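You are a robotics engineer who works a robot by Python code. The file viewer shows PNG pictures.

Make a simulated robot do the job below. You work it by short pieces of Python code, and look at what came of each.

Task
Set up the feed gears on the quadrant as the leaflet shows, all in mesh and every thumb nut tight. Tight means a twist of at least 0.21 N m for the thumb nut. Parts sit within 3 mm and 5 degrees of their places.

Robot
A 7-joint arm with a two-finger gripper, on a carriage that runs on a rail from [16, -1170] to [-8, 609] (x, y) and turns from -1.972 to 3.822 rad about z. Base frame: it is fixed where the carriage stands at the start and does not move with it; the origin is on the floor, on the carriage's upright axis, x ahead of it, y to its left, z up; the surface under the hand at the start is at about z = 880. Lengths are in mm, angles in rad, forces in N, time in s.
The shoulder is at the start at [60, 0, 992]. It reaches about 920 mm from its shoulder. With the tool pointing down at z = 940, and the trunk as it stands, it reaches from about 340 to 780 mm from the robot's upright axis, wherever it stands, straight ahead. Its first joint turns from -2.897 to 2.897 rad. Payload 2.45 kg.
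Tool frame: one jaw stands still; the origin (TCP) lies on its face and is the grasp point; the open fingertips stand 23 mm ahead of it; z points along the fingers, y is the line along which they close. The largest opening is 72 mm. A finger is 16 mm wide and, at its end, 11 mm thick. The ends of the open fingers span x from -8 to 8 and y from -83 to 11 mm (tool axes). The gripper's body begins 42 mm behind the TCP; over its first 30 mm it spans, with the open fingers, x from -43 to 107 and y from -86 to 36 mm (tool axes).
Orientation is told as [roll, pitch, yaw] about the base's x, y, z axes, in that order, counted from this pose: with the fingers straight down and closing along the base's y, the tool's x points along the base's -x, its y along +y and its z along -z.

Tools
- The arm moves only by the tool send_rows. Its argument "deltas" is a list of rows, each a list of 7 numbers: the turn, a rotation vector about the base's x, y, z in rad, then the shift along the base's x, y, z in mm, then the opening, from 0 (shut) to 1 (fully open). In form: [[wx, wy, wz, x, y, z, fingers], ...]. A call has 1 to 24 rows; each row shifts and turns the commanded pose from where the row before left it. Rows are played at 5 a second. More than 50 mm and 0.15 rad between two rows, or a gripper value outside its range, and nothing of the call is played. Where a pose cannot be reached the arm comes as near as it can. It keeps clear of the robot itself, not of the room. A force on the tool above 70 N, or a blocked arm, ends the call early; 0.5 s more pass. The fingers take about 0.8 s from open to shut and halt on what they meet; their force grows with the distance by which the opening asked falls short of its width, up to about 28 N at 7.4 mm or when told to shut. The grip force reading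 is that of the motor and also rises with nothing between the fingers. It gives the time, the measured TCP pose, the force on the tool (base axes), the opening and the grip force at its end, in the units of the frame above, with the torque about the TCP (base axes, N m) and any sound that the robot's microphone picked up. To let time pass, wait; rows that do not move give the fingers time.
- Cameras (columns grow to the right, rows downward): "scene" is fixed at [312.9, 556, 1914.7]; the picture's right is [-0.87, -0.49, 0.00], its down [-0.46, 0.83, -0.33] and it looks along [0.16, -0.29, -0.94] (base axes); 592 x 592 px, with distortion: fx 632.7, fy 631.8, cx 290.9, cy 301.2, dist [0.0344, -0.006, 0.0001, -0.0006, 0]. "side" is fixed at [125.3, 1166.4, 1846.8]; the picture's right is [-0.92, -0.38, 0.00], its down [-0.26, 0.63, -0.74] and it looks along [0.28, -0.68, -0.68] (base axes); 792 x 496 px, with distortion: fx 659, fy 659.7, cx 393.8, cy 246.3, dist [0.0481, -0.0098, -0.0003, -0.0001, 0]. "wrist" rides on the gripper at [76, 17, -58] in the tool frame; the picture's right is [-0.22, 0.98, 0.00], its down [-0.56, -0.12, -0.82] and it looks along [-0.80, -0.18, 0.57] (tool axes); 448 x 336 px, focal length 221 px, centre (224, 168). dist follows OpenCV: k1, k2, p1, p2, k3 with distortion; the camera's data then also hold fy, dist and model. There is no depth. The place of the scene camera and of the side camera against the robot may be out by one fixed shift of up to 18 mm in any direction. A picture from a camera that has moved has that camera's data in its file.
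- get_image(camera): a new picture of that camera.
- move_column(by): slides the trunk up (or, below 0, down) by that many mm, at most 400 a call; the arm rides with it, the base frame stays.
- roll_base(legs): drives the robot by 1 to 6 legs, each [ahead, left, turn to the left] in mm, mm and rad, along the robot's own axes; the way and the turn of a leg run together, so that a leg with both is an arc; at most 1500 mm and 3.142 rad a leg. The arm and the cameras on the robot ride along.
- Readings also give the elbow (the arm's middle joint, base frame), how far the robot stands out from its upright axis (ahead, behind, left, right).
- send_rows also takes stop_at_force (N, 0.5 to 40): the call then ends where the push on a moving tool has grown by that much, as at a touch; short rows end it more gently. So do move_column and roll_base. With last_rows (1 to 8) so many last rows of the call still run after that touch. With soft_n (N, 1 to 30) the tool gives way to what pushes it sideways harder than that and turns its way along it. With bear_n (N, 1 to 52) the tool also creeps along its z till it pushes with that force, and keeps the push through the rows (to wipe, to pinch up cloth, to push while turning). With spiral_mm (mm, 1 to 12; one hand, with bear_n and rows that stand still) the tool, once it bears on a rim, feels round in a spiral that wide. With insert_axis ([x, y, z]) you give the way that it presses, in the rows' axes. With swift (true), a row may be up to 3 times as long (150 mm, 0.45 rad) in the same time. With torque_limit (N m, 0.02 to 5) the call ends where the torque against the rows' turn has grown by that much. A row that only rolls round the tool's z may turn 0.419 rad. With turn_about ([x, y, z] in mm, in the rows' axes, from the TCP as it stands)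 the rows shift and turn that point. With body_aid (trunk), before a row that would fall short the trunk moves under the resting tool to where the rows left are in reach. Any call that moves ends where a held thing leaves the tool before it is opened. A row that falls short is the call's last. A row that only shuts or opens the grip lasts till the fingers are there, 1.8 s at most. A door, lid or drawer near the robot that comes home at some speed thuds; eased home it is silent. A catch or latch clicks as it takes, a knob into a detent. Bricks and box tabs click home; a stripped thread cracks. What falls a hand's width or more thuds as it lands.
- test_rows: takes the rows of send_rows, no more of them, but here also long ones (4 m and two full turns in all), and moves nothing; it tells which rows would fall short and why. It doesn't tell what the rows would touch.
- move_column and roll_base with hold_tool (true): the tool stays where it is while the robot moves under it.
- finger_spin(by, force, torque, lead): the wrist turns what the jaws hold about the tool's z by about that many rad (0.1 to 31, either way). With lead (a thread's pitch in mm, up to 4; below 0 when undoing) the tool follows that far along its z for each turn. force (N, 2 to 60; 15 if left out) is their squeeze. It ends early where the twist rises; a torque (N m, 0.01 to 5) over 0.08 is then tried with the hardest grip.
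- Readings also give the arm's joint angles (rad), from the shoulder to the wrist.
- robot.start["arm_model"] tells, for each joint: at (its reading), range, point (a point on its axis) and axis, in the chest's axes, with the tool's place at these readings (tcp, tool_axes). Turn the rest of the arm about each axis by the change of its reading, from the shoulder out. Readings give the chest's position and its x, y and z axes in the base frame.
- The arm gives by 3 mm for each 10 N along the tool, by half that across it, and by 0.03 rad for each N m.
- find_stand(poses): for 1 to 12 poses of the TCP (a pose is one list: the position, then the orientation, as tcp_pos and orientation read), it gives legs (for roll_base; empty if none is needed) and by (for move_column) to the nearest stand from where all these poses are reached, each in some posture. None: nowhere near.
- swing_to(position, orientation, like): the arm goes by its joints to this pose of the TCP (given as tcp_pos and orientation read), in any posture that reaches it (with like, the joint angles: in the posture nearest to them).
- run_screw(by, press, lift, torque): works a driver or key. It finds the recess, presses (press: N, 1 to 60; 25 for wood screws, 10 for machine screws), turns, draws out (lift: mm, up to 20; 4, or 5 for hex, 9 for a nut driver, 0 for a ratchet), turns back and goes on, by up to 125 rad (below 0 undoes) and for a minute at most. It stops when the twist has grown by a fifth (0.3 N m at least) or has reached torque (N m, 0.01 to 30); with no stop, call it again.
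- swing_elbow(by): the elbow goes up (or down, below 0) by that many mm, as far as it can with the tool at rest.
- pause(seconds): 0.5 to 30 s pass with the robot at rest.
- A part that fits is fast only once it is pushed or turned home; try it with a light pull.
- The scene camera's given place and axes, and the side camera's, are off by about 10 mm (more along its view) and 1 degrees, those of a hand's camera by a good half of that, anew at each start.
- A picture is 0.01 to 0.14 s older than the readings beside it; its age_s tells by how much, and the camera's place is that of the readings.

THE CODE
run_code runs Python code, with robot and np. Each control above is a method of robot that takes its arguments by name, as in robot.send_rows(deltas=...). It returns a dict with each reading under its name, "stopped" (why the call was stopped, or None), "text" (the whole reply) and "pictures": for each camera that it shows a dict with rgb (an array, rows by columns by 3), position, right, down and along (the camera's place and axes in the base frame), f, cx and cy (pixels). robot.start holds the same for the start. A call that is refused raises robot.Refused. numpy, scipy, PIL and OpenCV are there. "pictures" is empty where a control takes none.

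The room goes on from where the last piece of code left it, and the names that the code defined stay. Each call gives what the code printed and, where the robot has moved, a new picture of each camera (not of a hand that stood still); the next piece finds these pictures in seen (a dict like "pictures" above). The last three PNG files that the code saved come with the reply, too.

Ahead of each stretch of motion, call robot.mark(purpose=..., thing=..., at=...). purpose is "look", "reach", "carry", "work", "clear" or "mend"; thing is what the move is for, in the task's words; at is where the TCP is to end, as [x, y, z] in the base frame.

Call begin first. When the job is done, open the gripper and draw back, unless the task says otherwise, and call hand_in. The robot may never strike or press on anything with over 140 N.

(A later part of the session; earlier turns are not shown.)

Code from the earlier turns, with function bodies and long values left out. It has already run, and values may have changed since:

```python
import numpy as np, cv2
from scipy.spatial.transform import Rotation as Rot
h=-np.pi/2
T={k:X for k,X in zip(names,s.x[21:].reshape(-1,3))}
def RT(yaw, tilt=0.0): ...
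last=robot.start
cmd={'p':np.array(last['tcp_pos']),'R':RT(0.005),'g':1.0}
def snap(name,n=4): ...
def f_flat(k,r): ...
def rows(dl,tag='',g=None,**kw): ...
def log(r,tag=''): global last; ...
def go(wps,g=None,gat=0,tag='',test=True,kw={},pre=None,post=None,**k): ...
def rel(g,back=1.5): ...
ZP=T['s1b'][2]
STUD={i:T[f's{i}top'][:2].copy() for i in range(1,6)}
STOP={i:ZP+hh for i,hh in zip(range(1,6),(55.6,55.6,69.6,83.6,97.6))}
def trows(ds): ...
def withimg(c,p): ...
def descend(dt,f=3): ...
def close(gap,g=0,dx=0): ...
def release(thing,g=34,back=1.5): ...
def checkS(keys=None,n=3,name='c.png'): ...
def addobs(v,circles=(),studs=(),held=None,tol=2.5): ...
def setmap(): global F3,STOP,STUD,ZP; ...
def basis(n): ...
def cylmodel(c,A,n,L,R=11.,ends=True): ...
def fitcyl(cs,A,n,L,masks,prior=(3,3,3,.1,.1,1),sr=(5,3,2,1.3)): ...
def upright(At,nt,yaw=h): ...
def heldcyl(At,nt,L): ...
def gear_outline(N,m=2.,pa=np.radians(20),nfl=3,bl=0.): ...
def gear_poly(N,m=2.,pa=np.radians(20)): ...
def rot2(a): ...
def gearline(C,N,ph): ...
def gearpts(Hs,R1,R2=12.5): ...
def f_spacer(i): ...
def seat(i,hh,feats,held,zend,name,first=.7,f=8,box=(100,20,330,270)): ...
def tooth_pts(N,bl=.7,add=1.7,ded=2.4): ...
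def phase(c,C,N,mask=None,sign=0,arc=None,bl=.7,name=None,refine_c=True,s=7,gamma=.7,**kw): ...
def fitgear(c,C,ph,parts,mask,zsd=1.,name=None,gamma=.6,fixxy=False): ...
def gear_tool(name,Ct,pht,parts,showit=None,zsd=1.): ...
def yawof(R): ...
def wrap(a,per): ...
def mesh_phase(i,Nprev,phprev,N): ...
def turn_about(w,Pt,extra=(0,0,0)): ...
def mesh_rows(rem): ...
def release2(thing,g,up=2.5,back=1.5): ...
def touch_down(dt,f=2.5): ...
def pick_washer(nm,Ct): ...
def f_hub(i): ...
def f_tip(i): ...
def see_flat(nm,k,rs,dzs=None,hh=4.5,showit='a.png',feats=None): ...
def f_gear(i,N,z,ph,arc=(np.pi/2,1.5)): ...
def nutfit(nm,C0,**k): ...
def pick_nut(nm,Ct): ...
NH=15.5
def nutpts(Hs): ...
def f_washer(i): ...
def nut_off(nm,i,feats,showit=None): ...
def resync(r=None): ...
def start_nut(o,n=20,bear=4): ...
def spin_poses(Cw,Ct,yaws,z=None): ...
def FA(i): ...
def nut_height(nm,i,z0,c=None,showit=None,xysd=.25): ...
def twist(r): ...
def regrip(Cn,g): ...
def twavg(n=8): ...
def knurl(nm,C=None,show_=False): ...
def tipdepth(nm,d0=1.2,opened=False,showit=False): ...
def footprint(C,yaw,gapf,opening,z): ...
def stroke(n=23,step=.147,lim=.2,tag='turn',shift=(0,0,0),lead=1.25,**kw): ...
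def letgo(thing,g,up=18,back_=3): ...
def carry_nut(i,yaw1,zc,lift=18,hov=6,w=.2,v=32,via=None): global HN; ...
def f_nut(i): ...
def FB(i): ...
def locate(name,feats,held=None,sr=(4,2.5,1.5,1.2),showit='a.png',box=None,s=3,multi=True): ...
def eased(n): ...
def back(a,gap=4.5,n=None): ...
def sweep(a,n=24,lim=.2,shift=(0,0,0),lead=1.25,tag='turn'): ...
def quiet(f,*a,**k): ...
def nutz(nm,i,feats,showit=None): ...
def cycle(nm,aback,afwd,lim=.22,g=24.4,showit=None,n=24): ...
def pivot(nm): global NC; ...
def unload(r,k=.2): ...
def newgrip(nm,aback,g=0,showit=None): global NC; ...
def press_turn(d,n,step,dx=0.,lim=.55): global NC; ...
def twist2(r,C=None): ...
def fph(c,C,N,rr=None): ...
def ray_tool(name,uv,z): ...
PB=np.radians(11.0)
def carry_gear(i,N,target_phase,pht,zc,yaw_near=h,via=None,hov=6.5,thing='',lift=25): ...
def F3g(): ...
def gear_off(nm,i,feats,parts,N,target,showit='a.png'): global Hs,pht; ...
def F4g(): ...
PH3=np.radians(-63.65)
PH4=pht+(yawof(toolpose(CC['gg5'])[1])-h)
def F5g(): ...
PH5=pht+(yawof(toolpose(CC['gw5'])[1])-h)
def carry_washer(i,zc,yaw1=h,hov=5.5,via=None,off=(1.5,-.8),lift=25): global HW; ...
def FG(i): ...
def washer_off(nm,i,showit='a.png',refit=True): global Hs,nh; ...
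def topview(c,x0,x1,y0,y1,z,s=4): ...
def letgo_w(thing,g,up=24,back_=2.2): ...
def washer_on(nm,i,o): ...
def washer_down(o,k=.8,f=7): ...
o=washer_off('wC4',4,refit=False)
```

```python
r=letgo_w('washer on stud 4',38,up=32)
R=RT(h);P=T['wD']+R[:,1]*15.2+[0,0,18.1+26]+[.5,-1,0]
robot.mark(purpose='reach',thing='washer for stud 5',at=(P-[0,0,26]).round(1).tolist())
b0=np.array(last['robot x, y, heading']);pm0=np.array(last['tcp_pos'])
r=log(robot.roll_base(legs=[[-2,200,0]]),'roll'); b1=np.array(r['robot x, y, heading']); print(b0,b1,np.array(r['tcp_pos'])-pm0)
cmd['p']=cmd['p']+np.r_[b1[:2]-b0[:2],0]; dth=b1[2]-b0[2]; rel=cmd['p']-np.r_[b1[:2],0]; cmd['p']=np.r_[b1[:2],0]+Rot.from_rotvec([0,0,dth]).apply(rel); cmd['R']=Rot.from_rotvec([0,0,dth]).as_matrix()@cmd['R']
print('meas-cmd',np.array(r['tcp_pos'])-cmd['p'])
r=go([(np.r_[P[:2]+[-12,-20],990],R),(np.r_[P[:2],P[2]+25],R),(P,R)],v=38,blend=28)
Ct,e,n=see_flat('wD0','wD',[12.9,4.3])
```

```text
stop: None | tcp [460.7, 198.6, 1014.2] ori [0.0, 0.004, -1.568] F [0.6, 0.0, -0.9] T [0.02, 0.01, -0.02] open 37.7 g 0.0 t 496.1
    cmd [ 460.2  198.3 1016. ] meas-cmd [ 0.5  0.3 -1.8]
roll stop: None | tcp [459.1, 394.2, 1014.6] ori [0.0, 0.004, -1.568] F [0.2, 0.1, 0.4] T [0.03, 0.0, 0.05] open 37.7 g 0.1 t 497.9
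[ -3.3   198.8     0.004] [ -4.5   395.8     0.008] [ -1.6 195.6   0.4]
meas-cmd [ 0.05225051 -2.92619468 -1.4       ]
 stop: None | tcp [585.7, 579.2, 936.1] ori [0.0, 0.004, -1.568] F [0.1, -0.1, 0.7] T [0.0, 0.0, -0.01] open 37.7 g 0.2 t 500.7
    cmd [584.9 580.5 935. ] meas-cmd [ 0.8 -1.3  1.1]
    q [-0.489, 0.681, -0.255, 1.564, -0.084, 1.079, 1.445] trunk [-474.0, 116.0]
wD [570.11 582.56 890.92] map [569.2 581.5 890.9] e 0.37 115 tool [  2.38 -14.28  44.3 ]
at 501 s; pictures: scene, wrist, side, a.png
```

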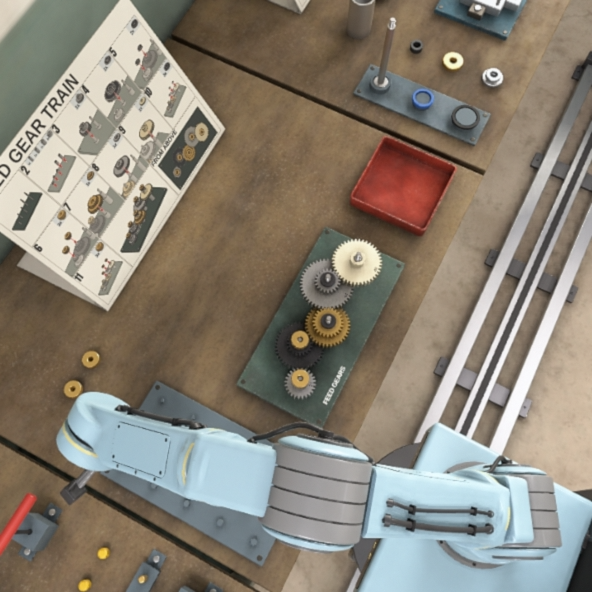

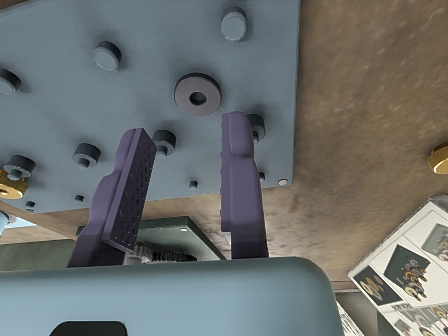

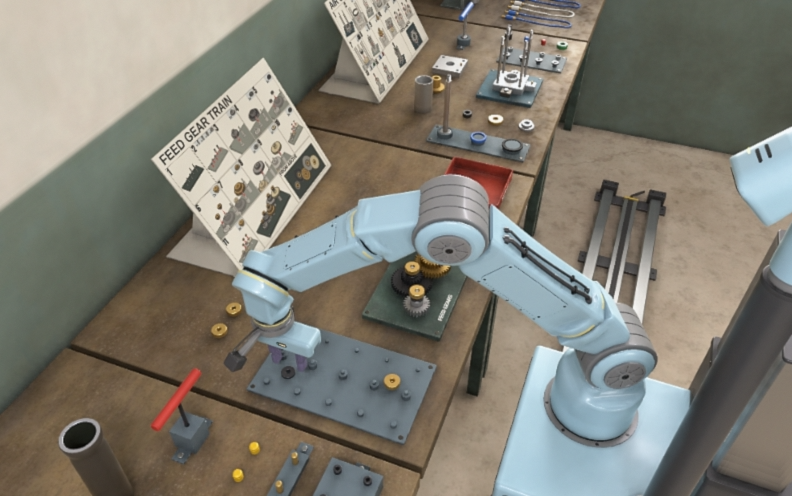

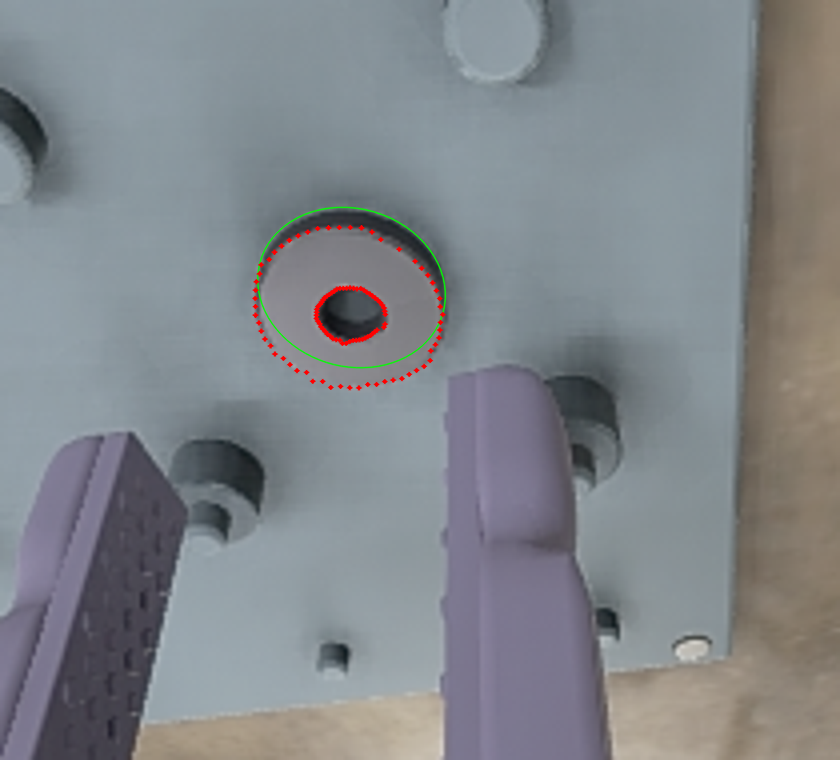

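```python
cmd['p']=cmd['p']+[0,-1.5,0]
Hs,nh=pick_washer('wD',Ct+[-.3,-.1,.3])
```

```text
stop: stopped in row 9: the force on the tool changed by as much as was asked; the commanded pose now lies on the ro | tcp [584.6, 578.9, 909.8] ori [0.0, 0.003, -1.568] F [-0.3, -0.3, 0.4] T [-0.01, 0.0, 0.0] open 37.9 g 0.0 t 503.1
    cmd [585.8 580.7 909.8] meas-cmd [-1.2 -1.8  0. ]
in hand [  2.09 -14.56  17.89] [-0.001 -0.     1.   ] dr [-0.37  0.28] med 0.24 114
 stop: None | tcp [583.2, 579.1, 908.6] ori [0.0, 0.003, -1.568] F [-0.2, -0.1, 0.6] T [0.0, 0.04, 0.02] open 24.3 g 28.3 t 503.7
    ['mean force: [0.08, -0.06, -0.38]']
    cmd [584.2 580.7 910.2] meas-cmd [-1.  -1.6 -1.6]
in hand [  2.06 -12.36  18.02] [-0.002  0.     1.   ] dr [ 0.15 -0.06] med 0.2 94
at 504 s; pictures: scene, wrist, side, c.png, b.png
```

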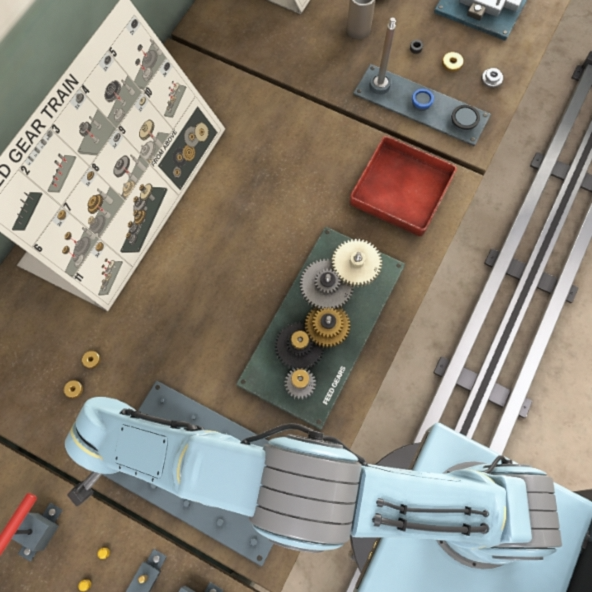

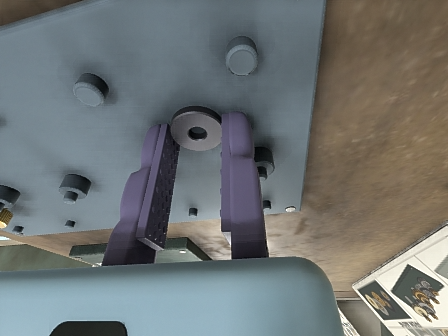

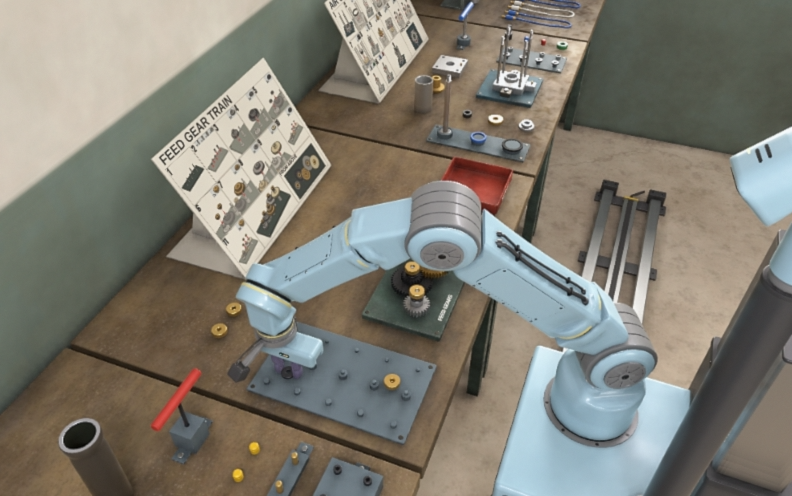

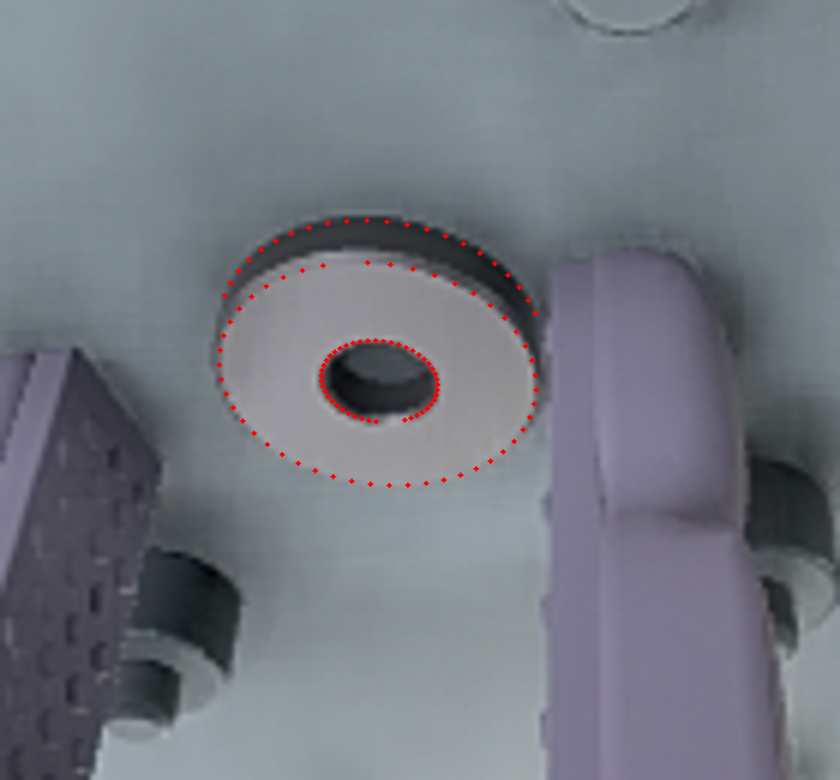

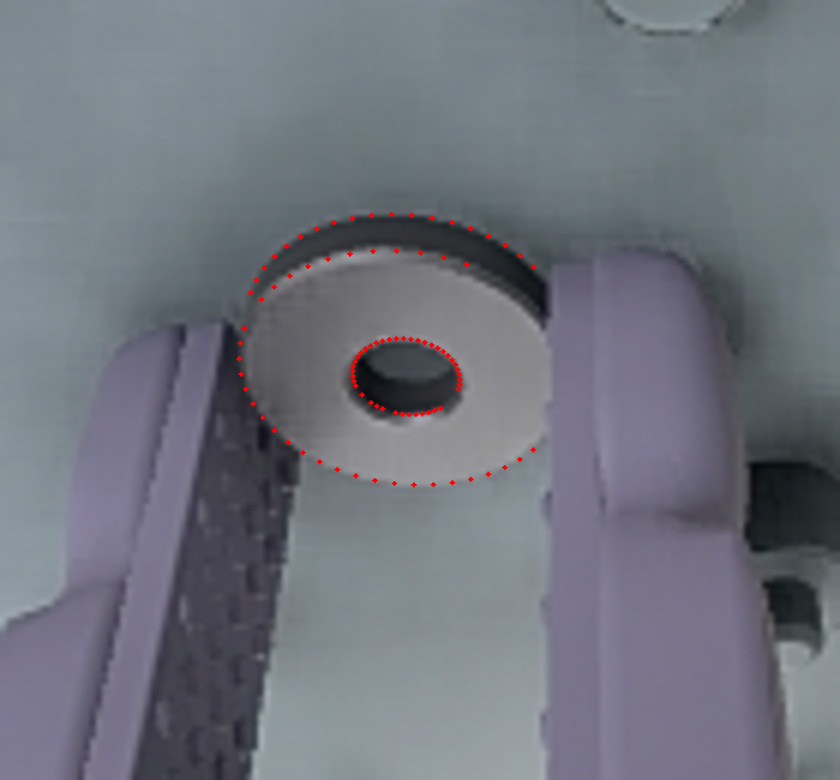

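```python
r=go(carry_washer(5,1016,hov=8,off=(.8,-.5)),v=40,blend=28)
o=washer_off('wD1',5)
```

```text
stop: None | tcp [433.2, 140.1, 1021.5] ori [0.0, 0.003, -1.568] F [0.7, 0.5, -0.3] T [-0.02, -0.01, -0.01] open 24.3 g 27.8 t 507.8
    cmd [ 431.6  142.5 1022.2] meas-cmd [ 1.6 -2.4 -0.7]
    q [0.246, 0.368, -0.456, 1.854, -0.11, 1.133, 0.476] trunk [-474.0, 116.0]
in hand [  2.03 -12.31  17.99] [-0.002  0.     1.   ] dr [ 0.13 -0.07] med 0.2 87
wD1 tool [ 432.45  141.39 1021.02] sd [0.16 0.15 0.19] vis-read [-0.75  1.29 -0.48] vis-cmd [ 0.83 -1.07 -1.18] rot [ 0.0048 -0.0024  0.0038] n 195 med 0.2
washer off [ 1.73 -1.55  6.83]
at 508 s; pictures: scene, wrist, side, b.png, a.png
```

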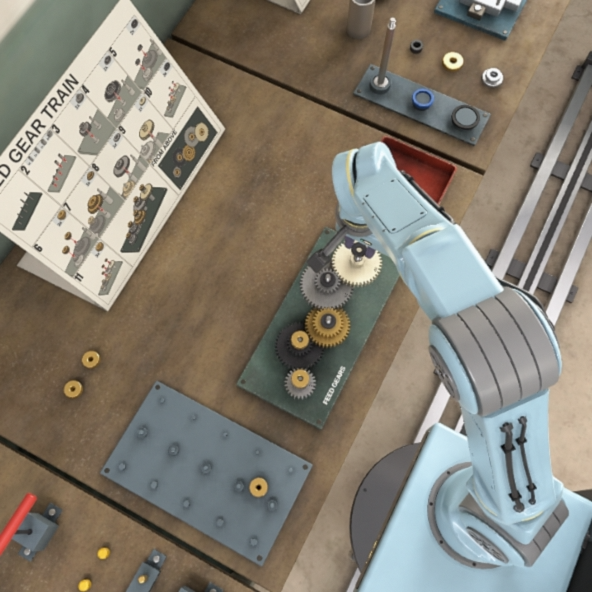

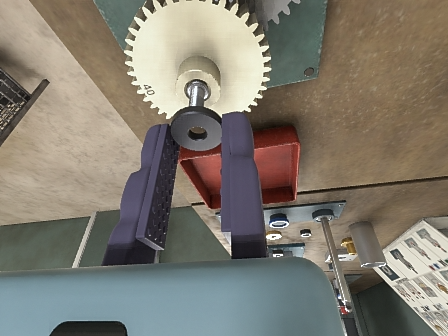

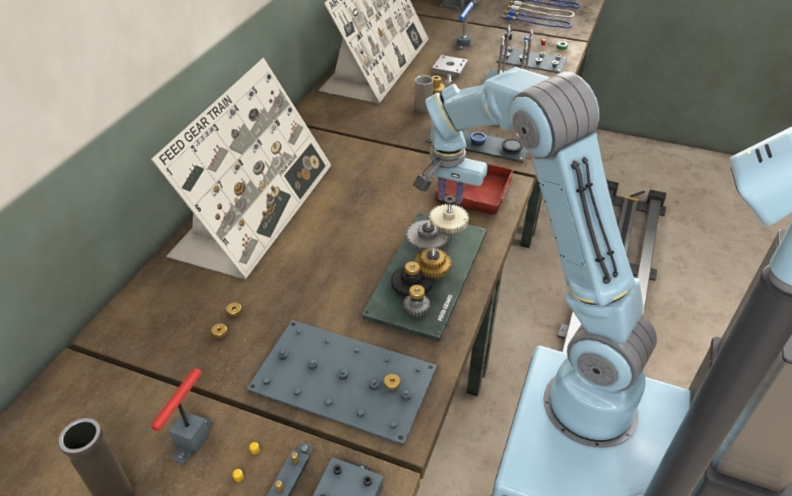

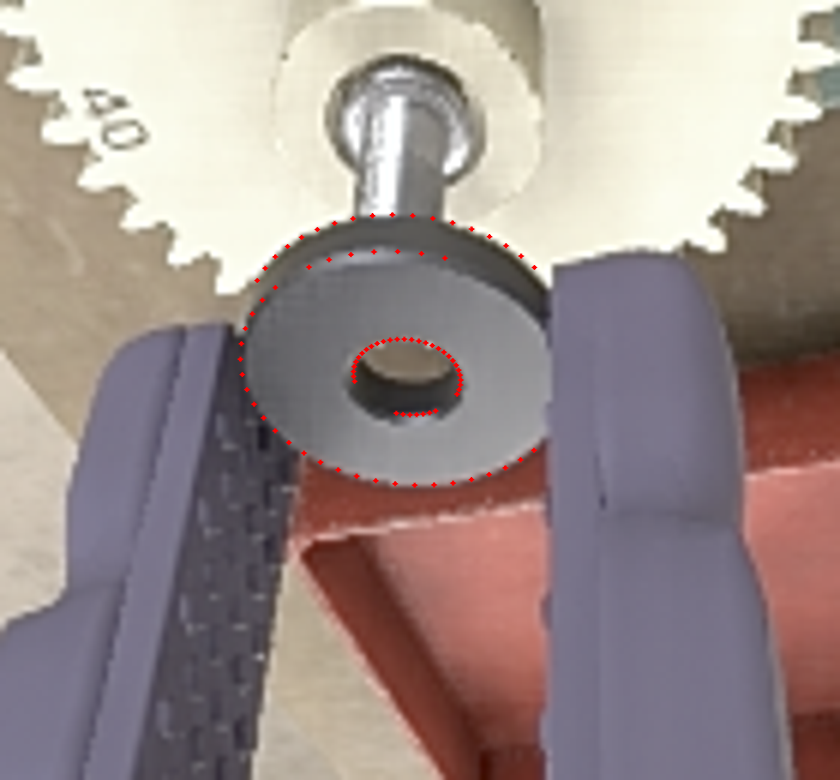

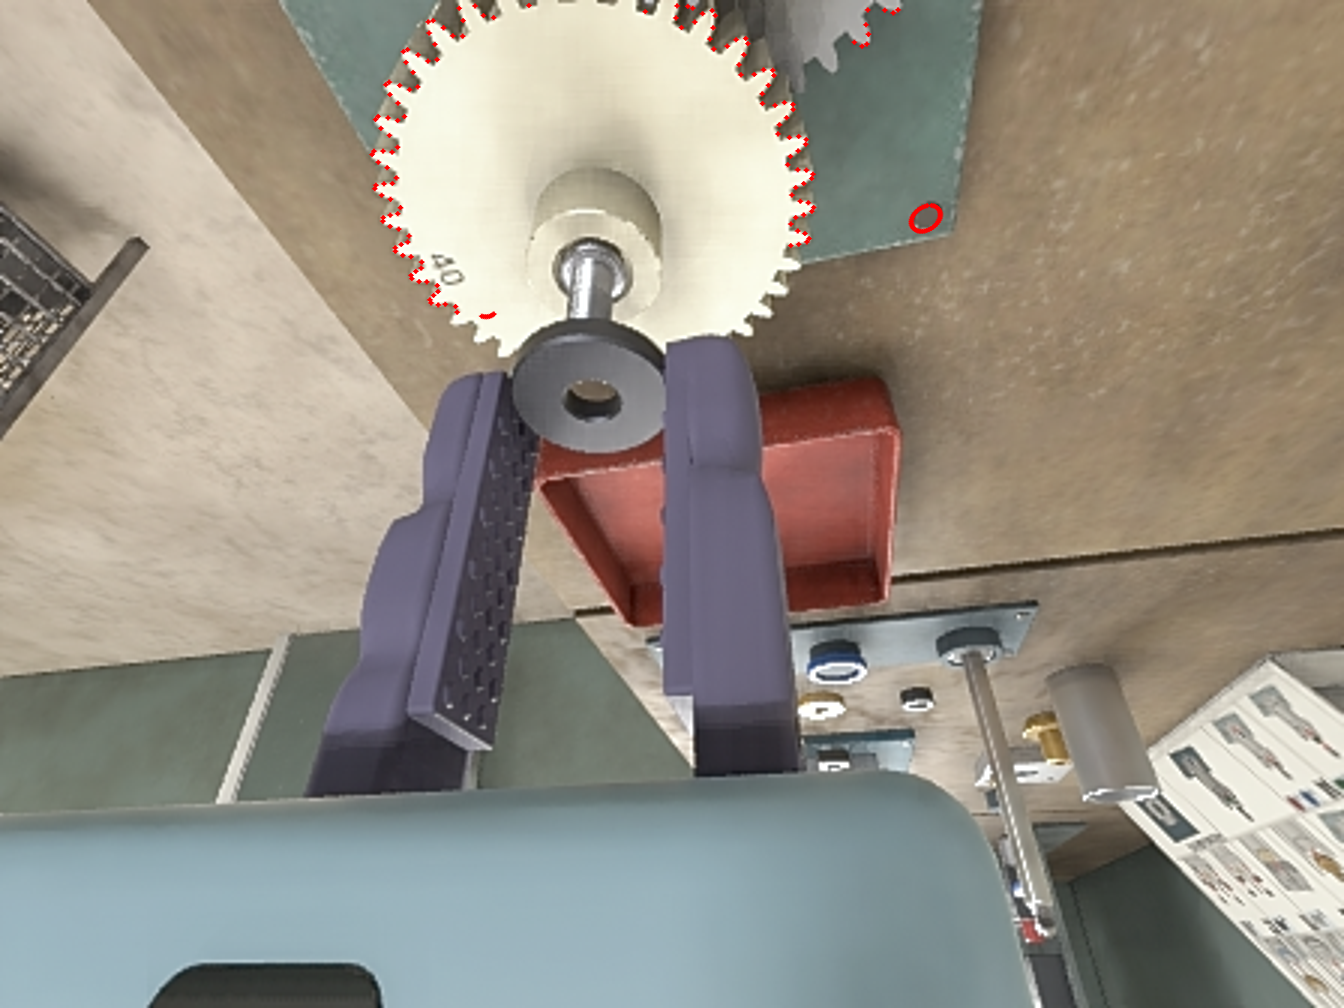

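```python
r=rows([(-o[0]*.55,-o[1]*.55,-(o[2]-1.5)*.5),(0,0,-(o[2]-1.5)*.5)],stop_at_force=4)
o=washer_off('wD2',5,showit=None,refit=False)
```

```text
stop: None | tcp [431.2, 142.2, 1016.5] ori [0.0, 0.004, -1.568] F [-0.7, 0.4, -0.1] T [0.0, 0.0, 0.02] open 24.3 g 28.2 t 508.5
    cmd [ 430.7  143.3 1016.9] meas-cmd [ 0.5 -1.1 -0.4]
wD2 tool [ 429.79  143.09 1015.69] sd [0.14 0.15 0.17] vis-read [-1.41  0.89 -0.81] vis-cmd [-0.88 -0.22 -1.18] rot [ 0.0047 -0.0017  0.0036] n 222 med 0.2
washer off [-0.94  0.15  1.5 ]
at 509 s; pictures: scene, wrist, side
```

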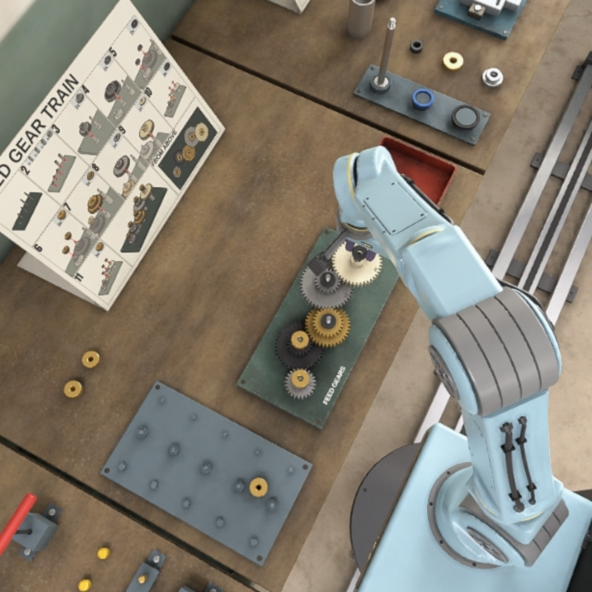

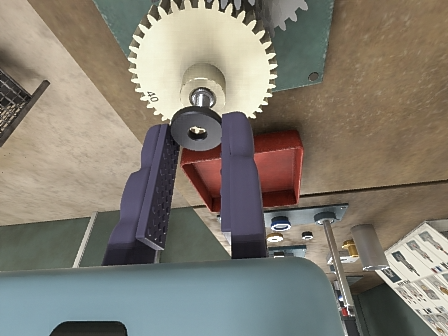

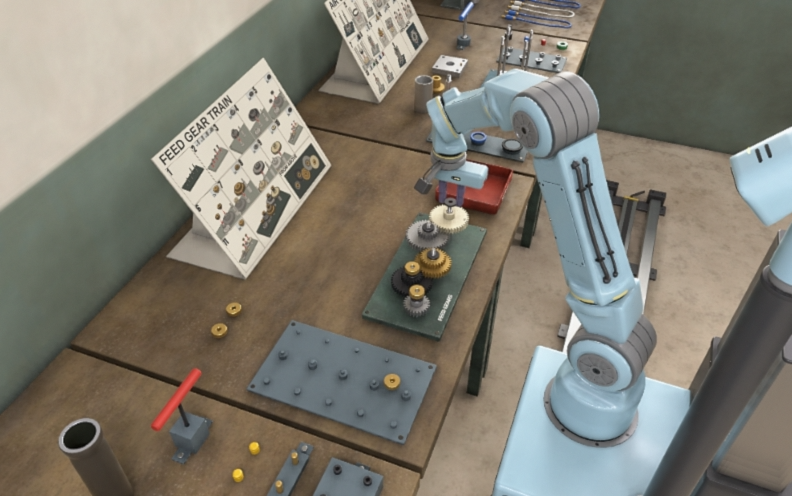

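```python
r=washer_down(np.array([-.5,0,o[2]]),k=1)
o=washer_off('wD3',5,refit=False)
```

```text
stop: stopped in row 16: the force on the tool changed by as much as was asked; the commanded pose now lies on the r | tcp [430.9, 142.5, 996.0] ori [0.0, 0.003, -1.568] F [-0.1, -0.1, 0.4] T [-0.05, -0.02, 0.02] open 24.3 g 28.2 t 512.5
    cmd [431.2 143.3 996. ] meas-cmd [-0.3 -0.8  0. ]
wD3 tool [430.33 143.12 995.05] sd [0.11 0.11 0.13] vis-read [-0.57  0.62 -0.95] vis-cmd [-0.84 -0.19 -0.95] rot [ 0.0034 -0.0008  0.0029] n 272 med 0.2
washer off [ -0.42   0.17 -19.12]
at 512 s; pictures: scene, wrist, side, a.png
```

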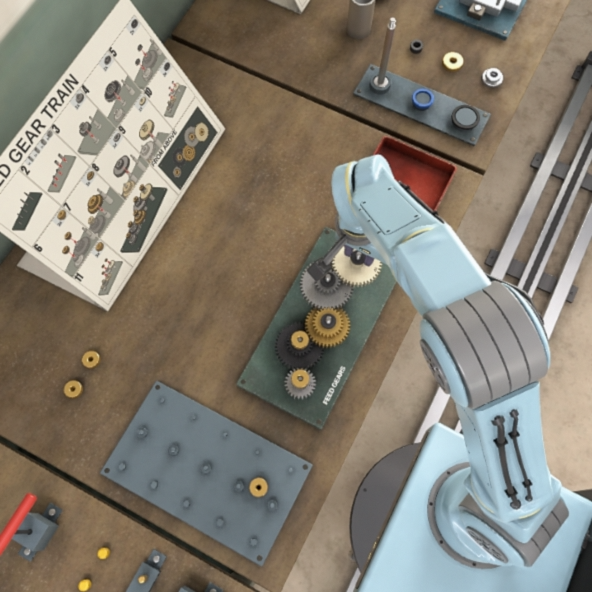

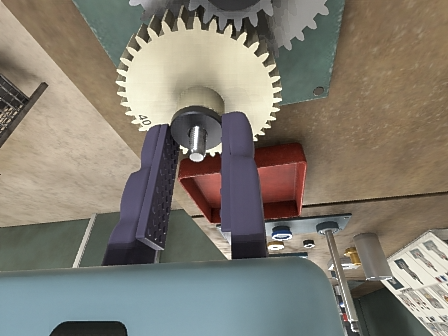

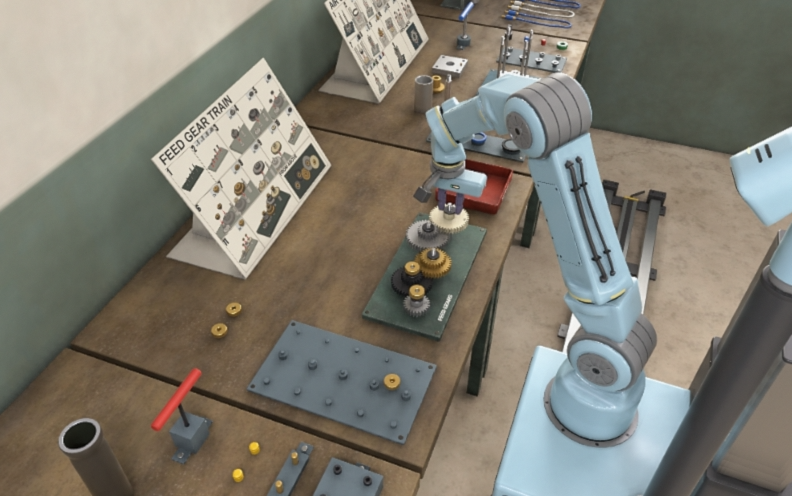

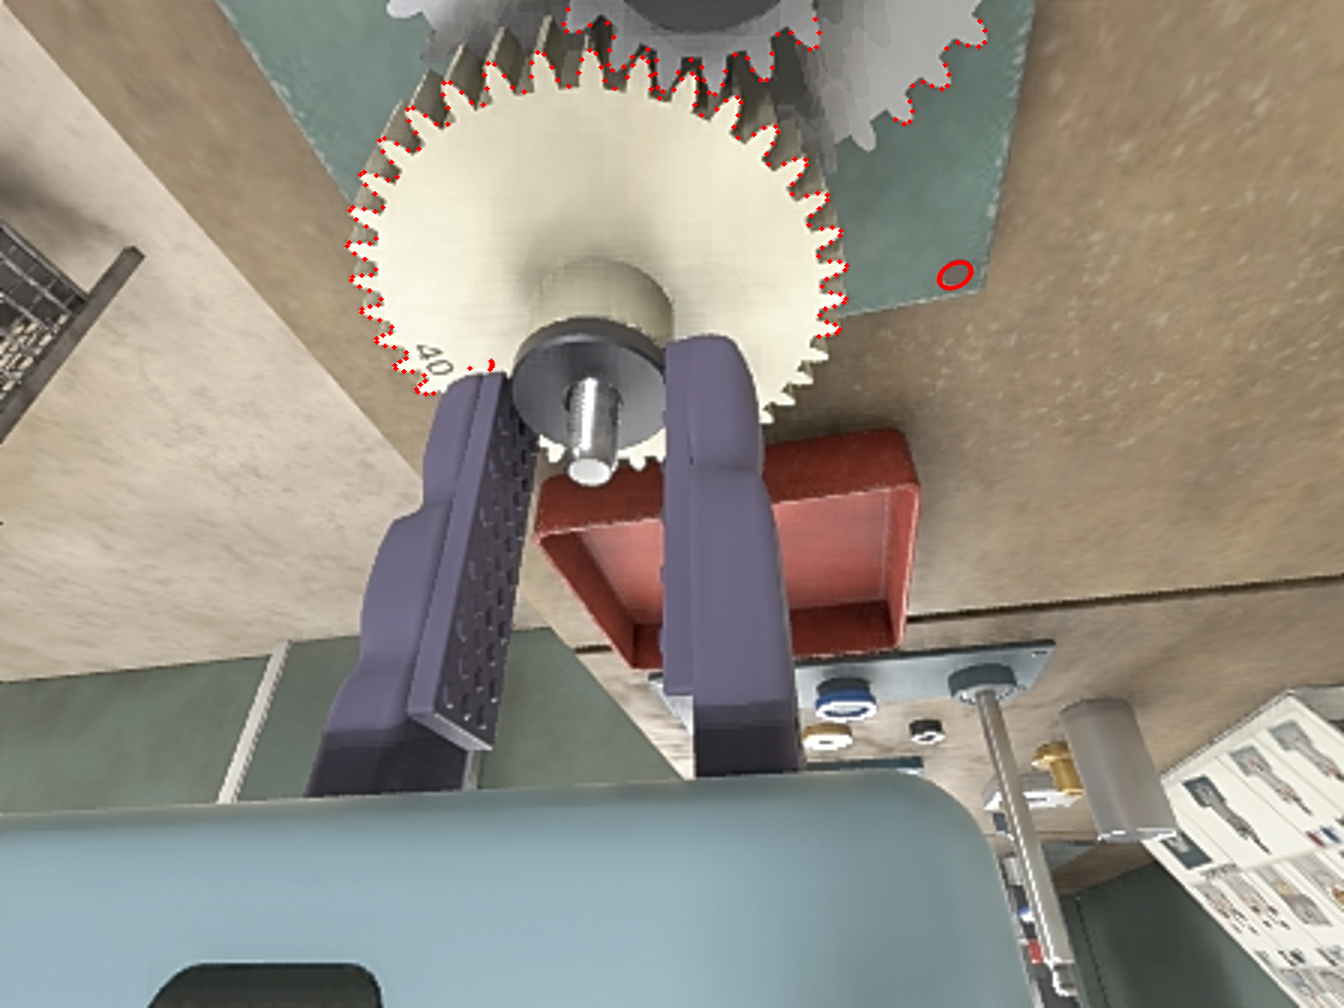

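```python
Sn,Dn=checkS(['nutE','nutA','nutB'])
r=letgo_w('washer on stud 5',40,up=26)
R=RT(0.);P=T['nutE']+R[:,1]*16.6+[0,0,12+26]
robot.mark(purpose='reach',thing='thumb nut for stud 3',at=(P-[0,0,26]).round(1).tolist())
p0=cmd['p'].copy()
r=go([(p0+[0,12,8],None),(np.r_[p0[:2]*.25+P[:2]*.75,1015],RT(-.25)),(np.r_[P[:2],P[2]+30],R),(P,R)],v=40,w=.14,blend=28)
Ct,e,n=see_flat('nE0','nutE',[13.8,4.3],hh=15)
```

```text
{'nutE': [1.0, 1.0], 'nutA': [1.0, 1.0], 'nutB': [1.0, 1.0]}
 stop: None | tcp [434.1, 140.9, 1022.6] ori [0.0, 0.003, -1.568] F [-0.1, -1.4, -0.6] T [0.0, -0.01, 0.0] open 39.5 g 0.1 t 514.0
    cmd [ 433.4  143.3 1023.2] meas-cmd [ 0.7 -2.4 -0.6]
 stop: None | tcp [388.4, 553.0, 939.5] ori [-0.001, 0.004, -0.002] F [0.3, -0.3, 0.3] T [-0.02, 0.03, -0.01] open 39.5 g 0.0 t 517.6
    cmd [387.6 553.6 940. ] meas-cmd [ 0.8 -0.6 -0.5]
    q [-0.374, 0.298, 0.075, 2.246, -0.218, 0.7, 0.302] trunk [-474.0, 116.0]
nutE [386.98 536.34 902.03] map [387.6 537.  902. ] e 0.31 115 tool [ -0.43 -17.18  37.07]
at 518 s; pictures: scene, wrist, side, a.png
```

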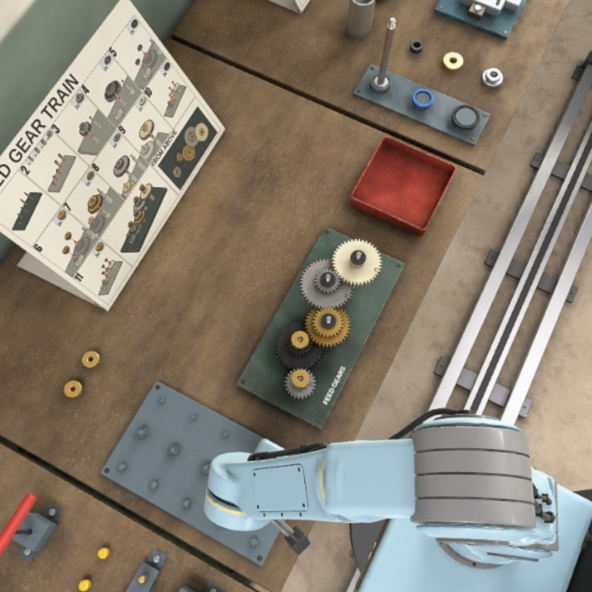

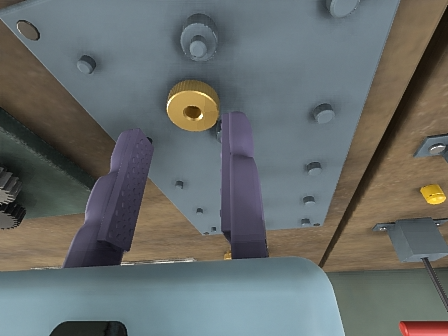

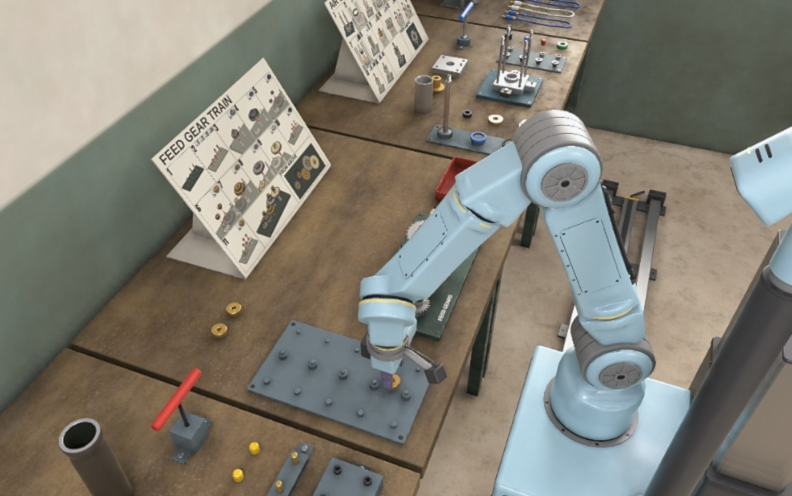

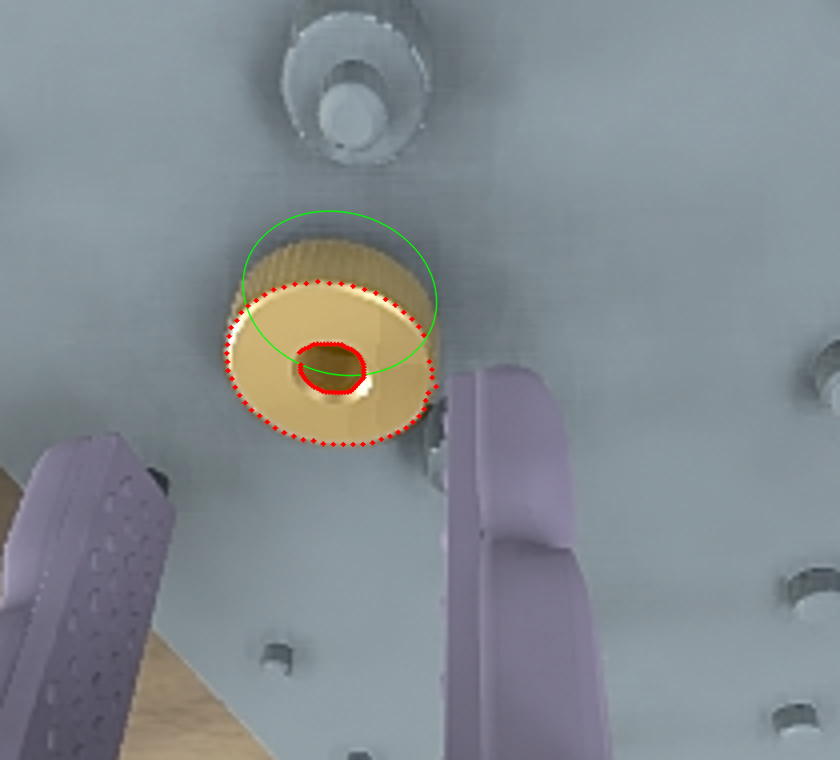

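```python
Hs,nh=pick_nut('nE',Ct+[0,.3,0])
assert abs(Hs[0])<1.8
wps=carry_nut(3,2.25,990,hov=7)
for p,R in wps: print(p.round(1),round(yawof(R),2))
r=go(wps,w=.14,v=32,blend=22)
def FN(i):
    a=yawof(cmd['R'])+np.pi;F=[f_flat('q3',4.1),f_flat('q4',4.1),f_flat('q1',4.1),f_flat('q2',4.1)]+f_washer(i)
    if i==3: F+=f_gear(3,24,ZP+49.5,PH3,(a,1.5))+f_gear(3,36,ZP+35.5,PH3,(np.pi,1.2))+f_gear(4,44,ZP+49.5,PH4,(0.9,1.3))+f_nut(2)+f_nut(1)+f_gear(2,40,ZP+21.5,PB,(.3,1.))
    if i==4: F+=f_gear(4,20,ZP+63.5,PH4,(a,1.5))+f_gear(4,44,ZP+49.5,PH4,(.9,2.2))+f_gear(3,24,ZP+49.5,PH3,(np.pi,1.6))+f_gear(5,40,ZP+63.5,PH5,(-np.pi/2,2.2))+f_nut(2)+f_nut(3)
    if i==5: F+=f_gear(5,40,ZP+63.5,PH5,(a,1.9))+f_gear(4,44,ZP+49.5,PH4,(.6,1.3))+f_nut(4)+f_nut(3)
    return F
snap('n3h'); Hs,nh=nutfit('n3h',Hs,zsd=.4,showit=None); HN=nutpts(Hs)
c,tp,tR=locate('n3h',FN(3),held=HN,showit='a.png')
o=(tp+tR@(Hs+NH*nh))-np.r_[STUD[3],STOP[3]];print(o.round(2))
```

```text
stop: None | tcp [388.6, 552.2, 913.8] ori [0.0, 0.004, -0.002] F [0.0, 0.0, -0.8] T [-0.02, 0.02, -0.01] open 39.5 g 0.2 t 519.2
    cmd [387.8 553.3 915. ] meas-cmd [ 0.8 -1.1 -1.2]
in hand [ -1.47 -16.02  12.01] [-0.005 -0.     1.   ] dr [0.14 0.09] med 0.26 106
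 stop: None | tcp [388.3, 549.7, 914.3] ori [-0.001, 0.004, -0.002] F [-0.3, -0.2, 0.7] T [0.0, 0.01, -0.01] open 26.7 g 28.1 t 520.7
    ['mean force: [-0.3, 0.2, 0.95]']
    cmd [389.1 551.5 915. ] meas-cmd [-0.8 -1.8 -0.7]
in hand [ -0.54 -13.52  12.38] [-0.002  0.     1.   ] dr [0.12 0.08] med 0.27 93
[389.1 551.5 933. ] 0.0
[ 384.7  506.4 1017.9] 0.64
[ 403.1  248.6 1018.6] 2.25
[403.1 248.6 998.6] 2.25
 stop: None | tcp [404.1, 247.5, 998.0] ori [-0.004, 0.008, 2.248] F [-0.3, 0.4, -1.1] T [0.01, 0.03, 0.03] open 26.7 g 27.4 t 525.1
    cmd [403.1 248.6 998.6] meas-cmd [ 1.  -1.1 -0.6]
    q [0.429, 0.208, 0.024, 2.147, -0.248, 0.909, -2.878] trunk [-474.0, 116.0]
in hand [ -0.89 -13.47  12.5 ] [-0.003 -0.     1.   ] dr [0.02 0.19] med 0.26 80
n3h tool [402.84 248.33 996.72] sd [0.13 0.11 0.17] vis-read [-1.26  0.83 -1.28] vis-cmd [-0.25 -0.28 -1.84] rot [-0.004  -0.0059 -0.0025] n 402 med 0.2
[-0.04 -0.54  5.07]
at 525 s; pictures: scene, wrist, side, c.png, b.png, a.png
```

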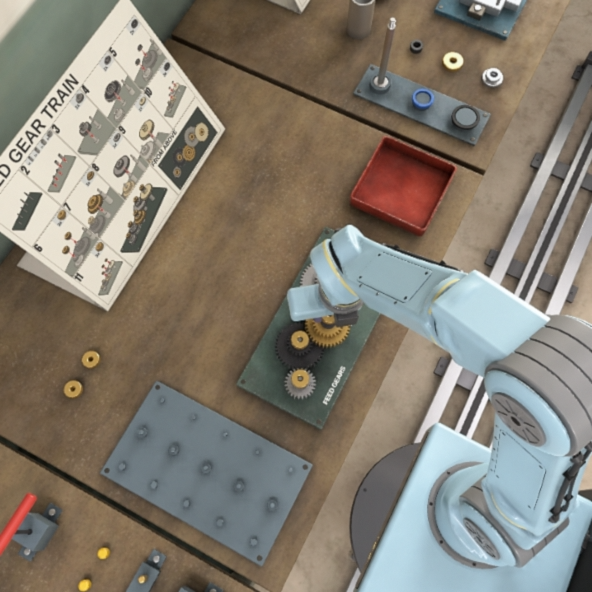

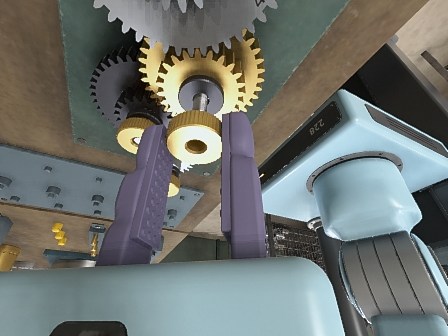

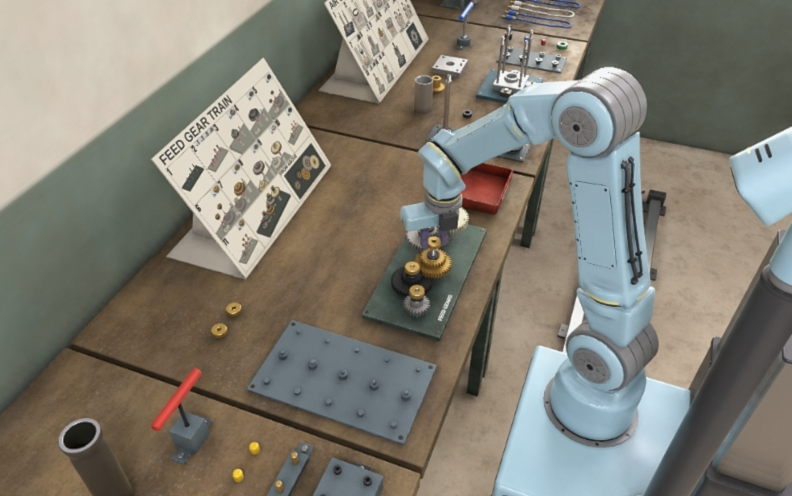

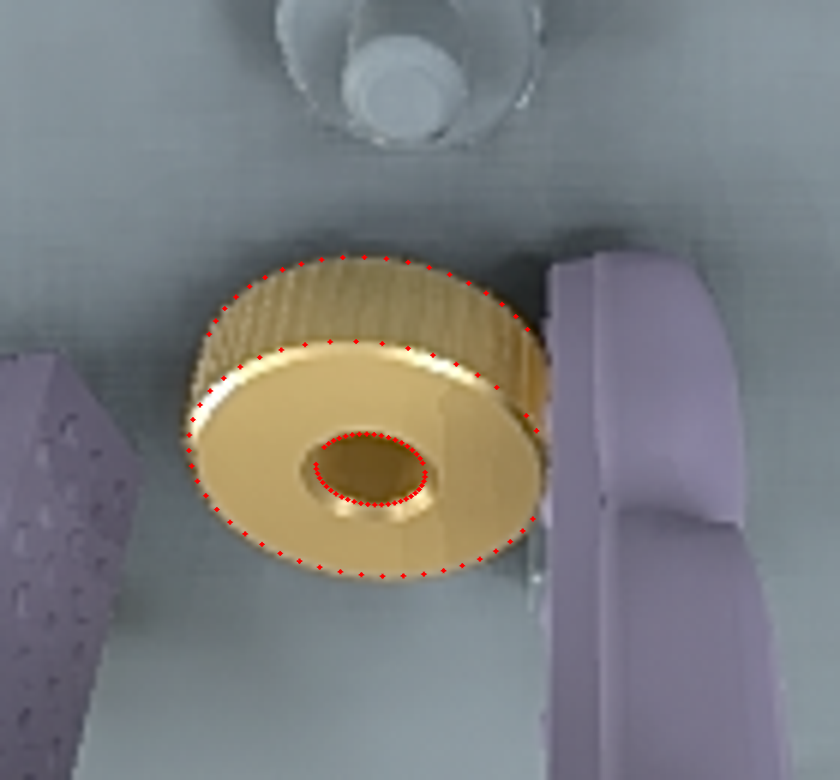

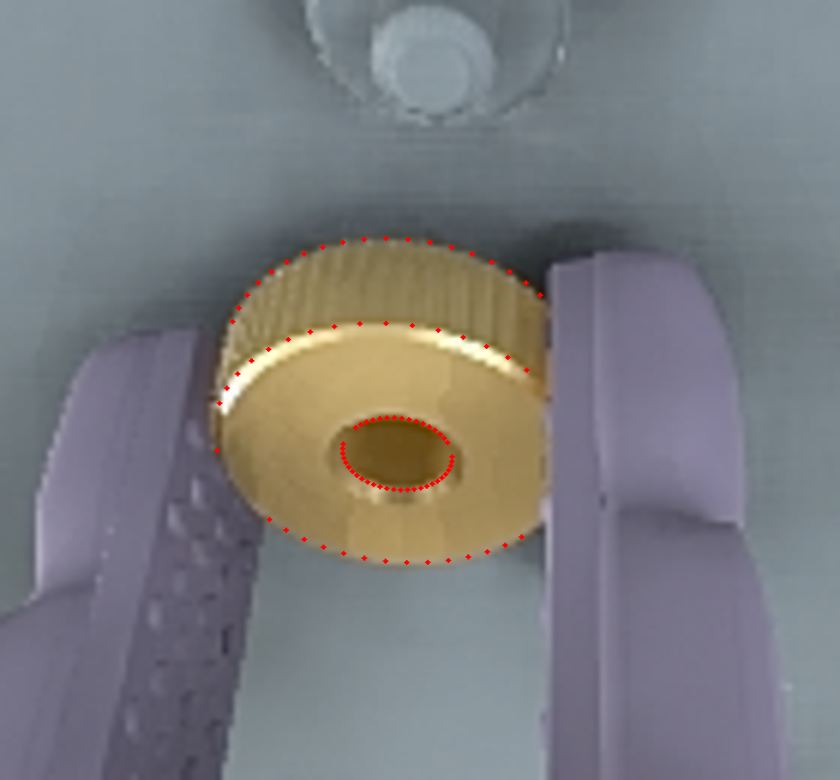

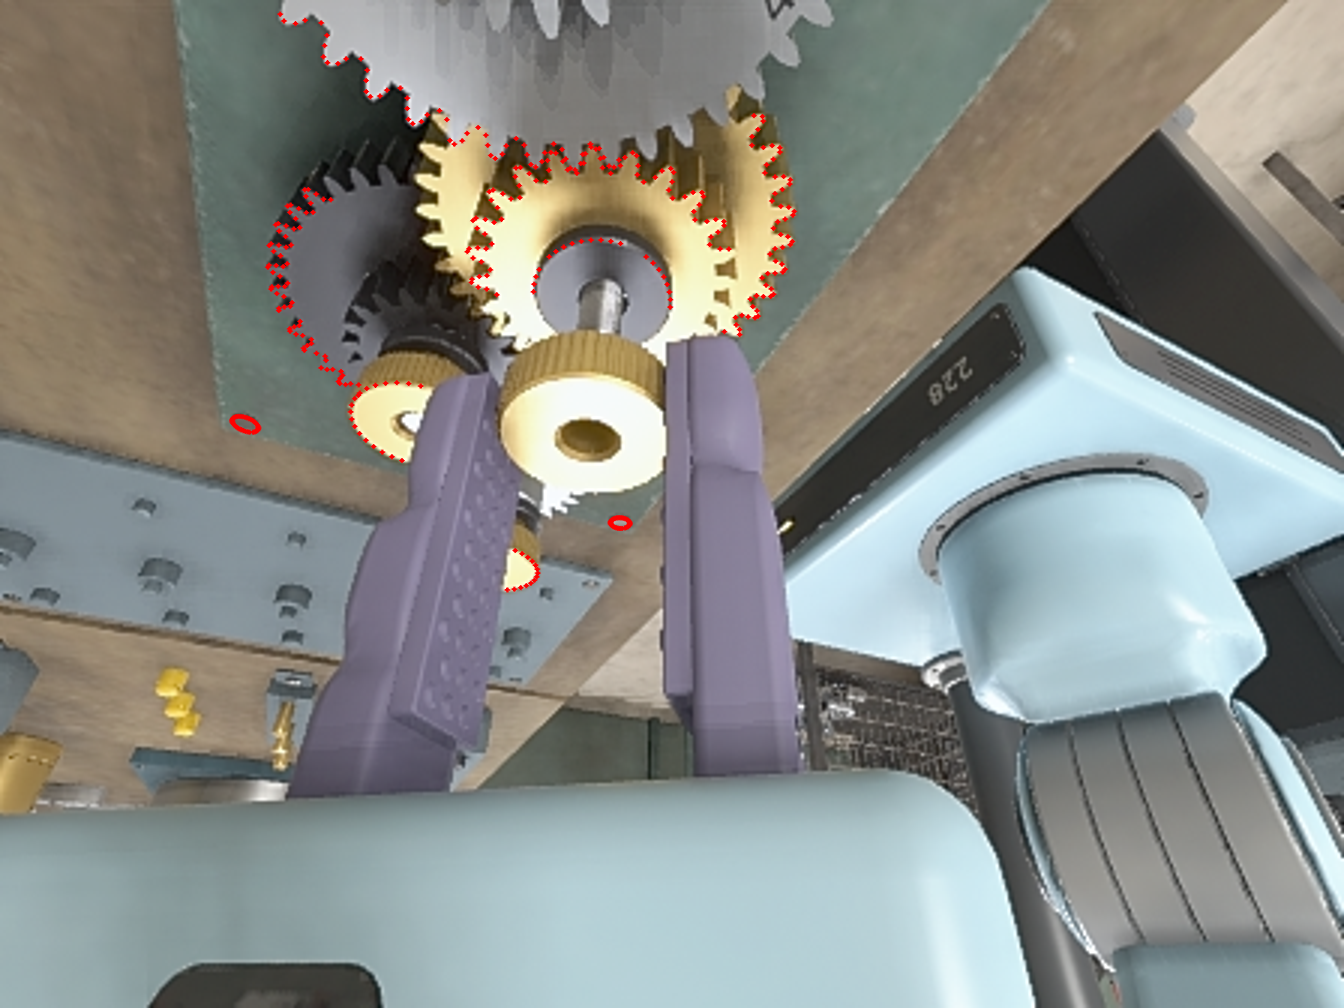

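```python
def nut_down(o,k=.5,f=4):
    z=[a for a in[o[2]-1.5,1.5,0,-1.2,-2.5,-4,-6,-8,-9.5,-11,-12] if a<o[2]-.3]; z=[z[0]]+[a for a in z[1:] if a<z[0]-.3]
    R_=[(0,0,b-a) for a,b in zip([o[2]]+z[:-1],z)];R_[0]=(-o[0]*k,-o[1]*k,R_[0][2]); return rows(R_,stop_at_force=f)
r=nut_down(o)
o=nut_off('n3a',3,FN(3))
```

```text
stop: stopped in row 11: the force on the tool changed by as much as was asked; the commanded pose now lies on the r | tcp [403.4, 247.3, 984.0] ori [-0.003, 0.005, 2.246] F [0.2, -0.5, 0.6] T [-0.02, 0.02, 0.02] open 26.7 g 27.6 t 527.9
    cmd [403.1 248.9 984. ] meas-cmd [ 0.3 -1.6  0. ]
n3a tool [402.65 249.11 982.74] sd [0.11 0.09 0.15] vis-read [-0.75  1.81 -1.26] vis-cmd [-0.46  0.23 -1.26] rot [-0.003  -0.006  -0.0045] n 399 med 0.23
nut off [-0.21  0.25 -8.91]
at 528 s; pictures: scene, wrist, side
```

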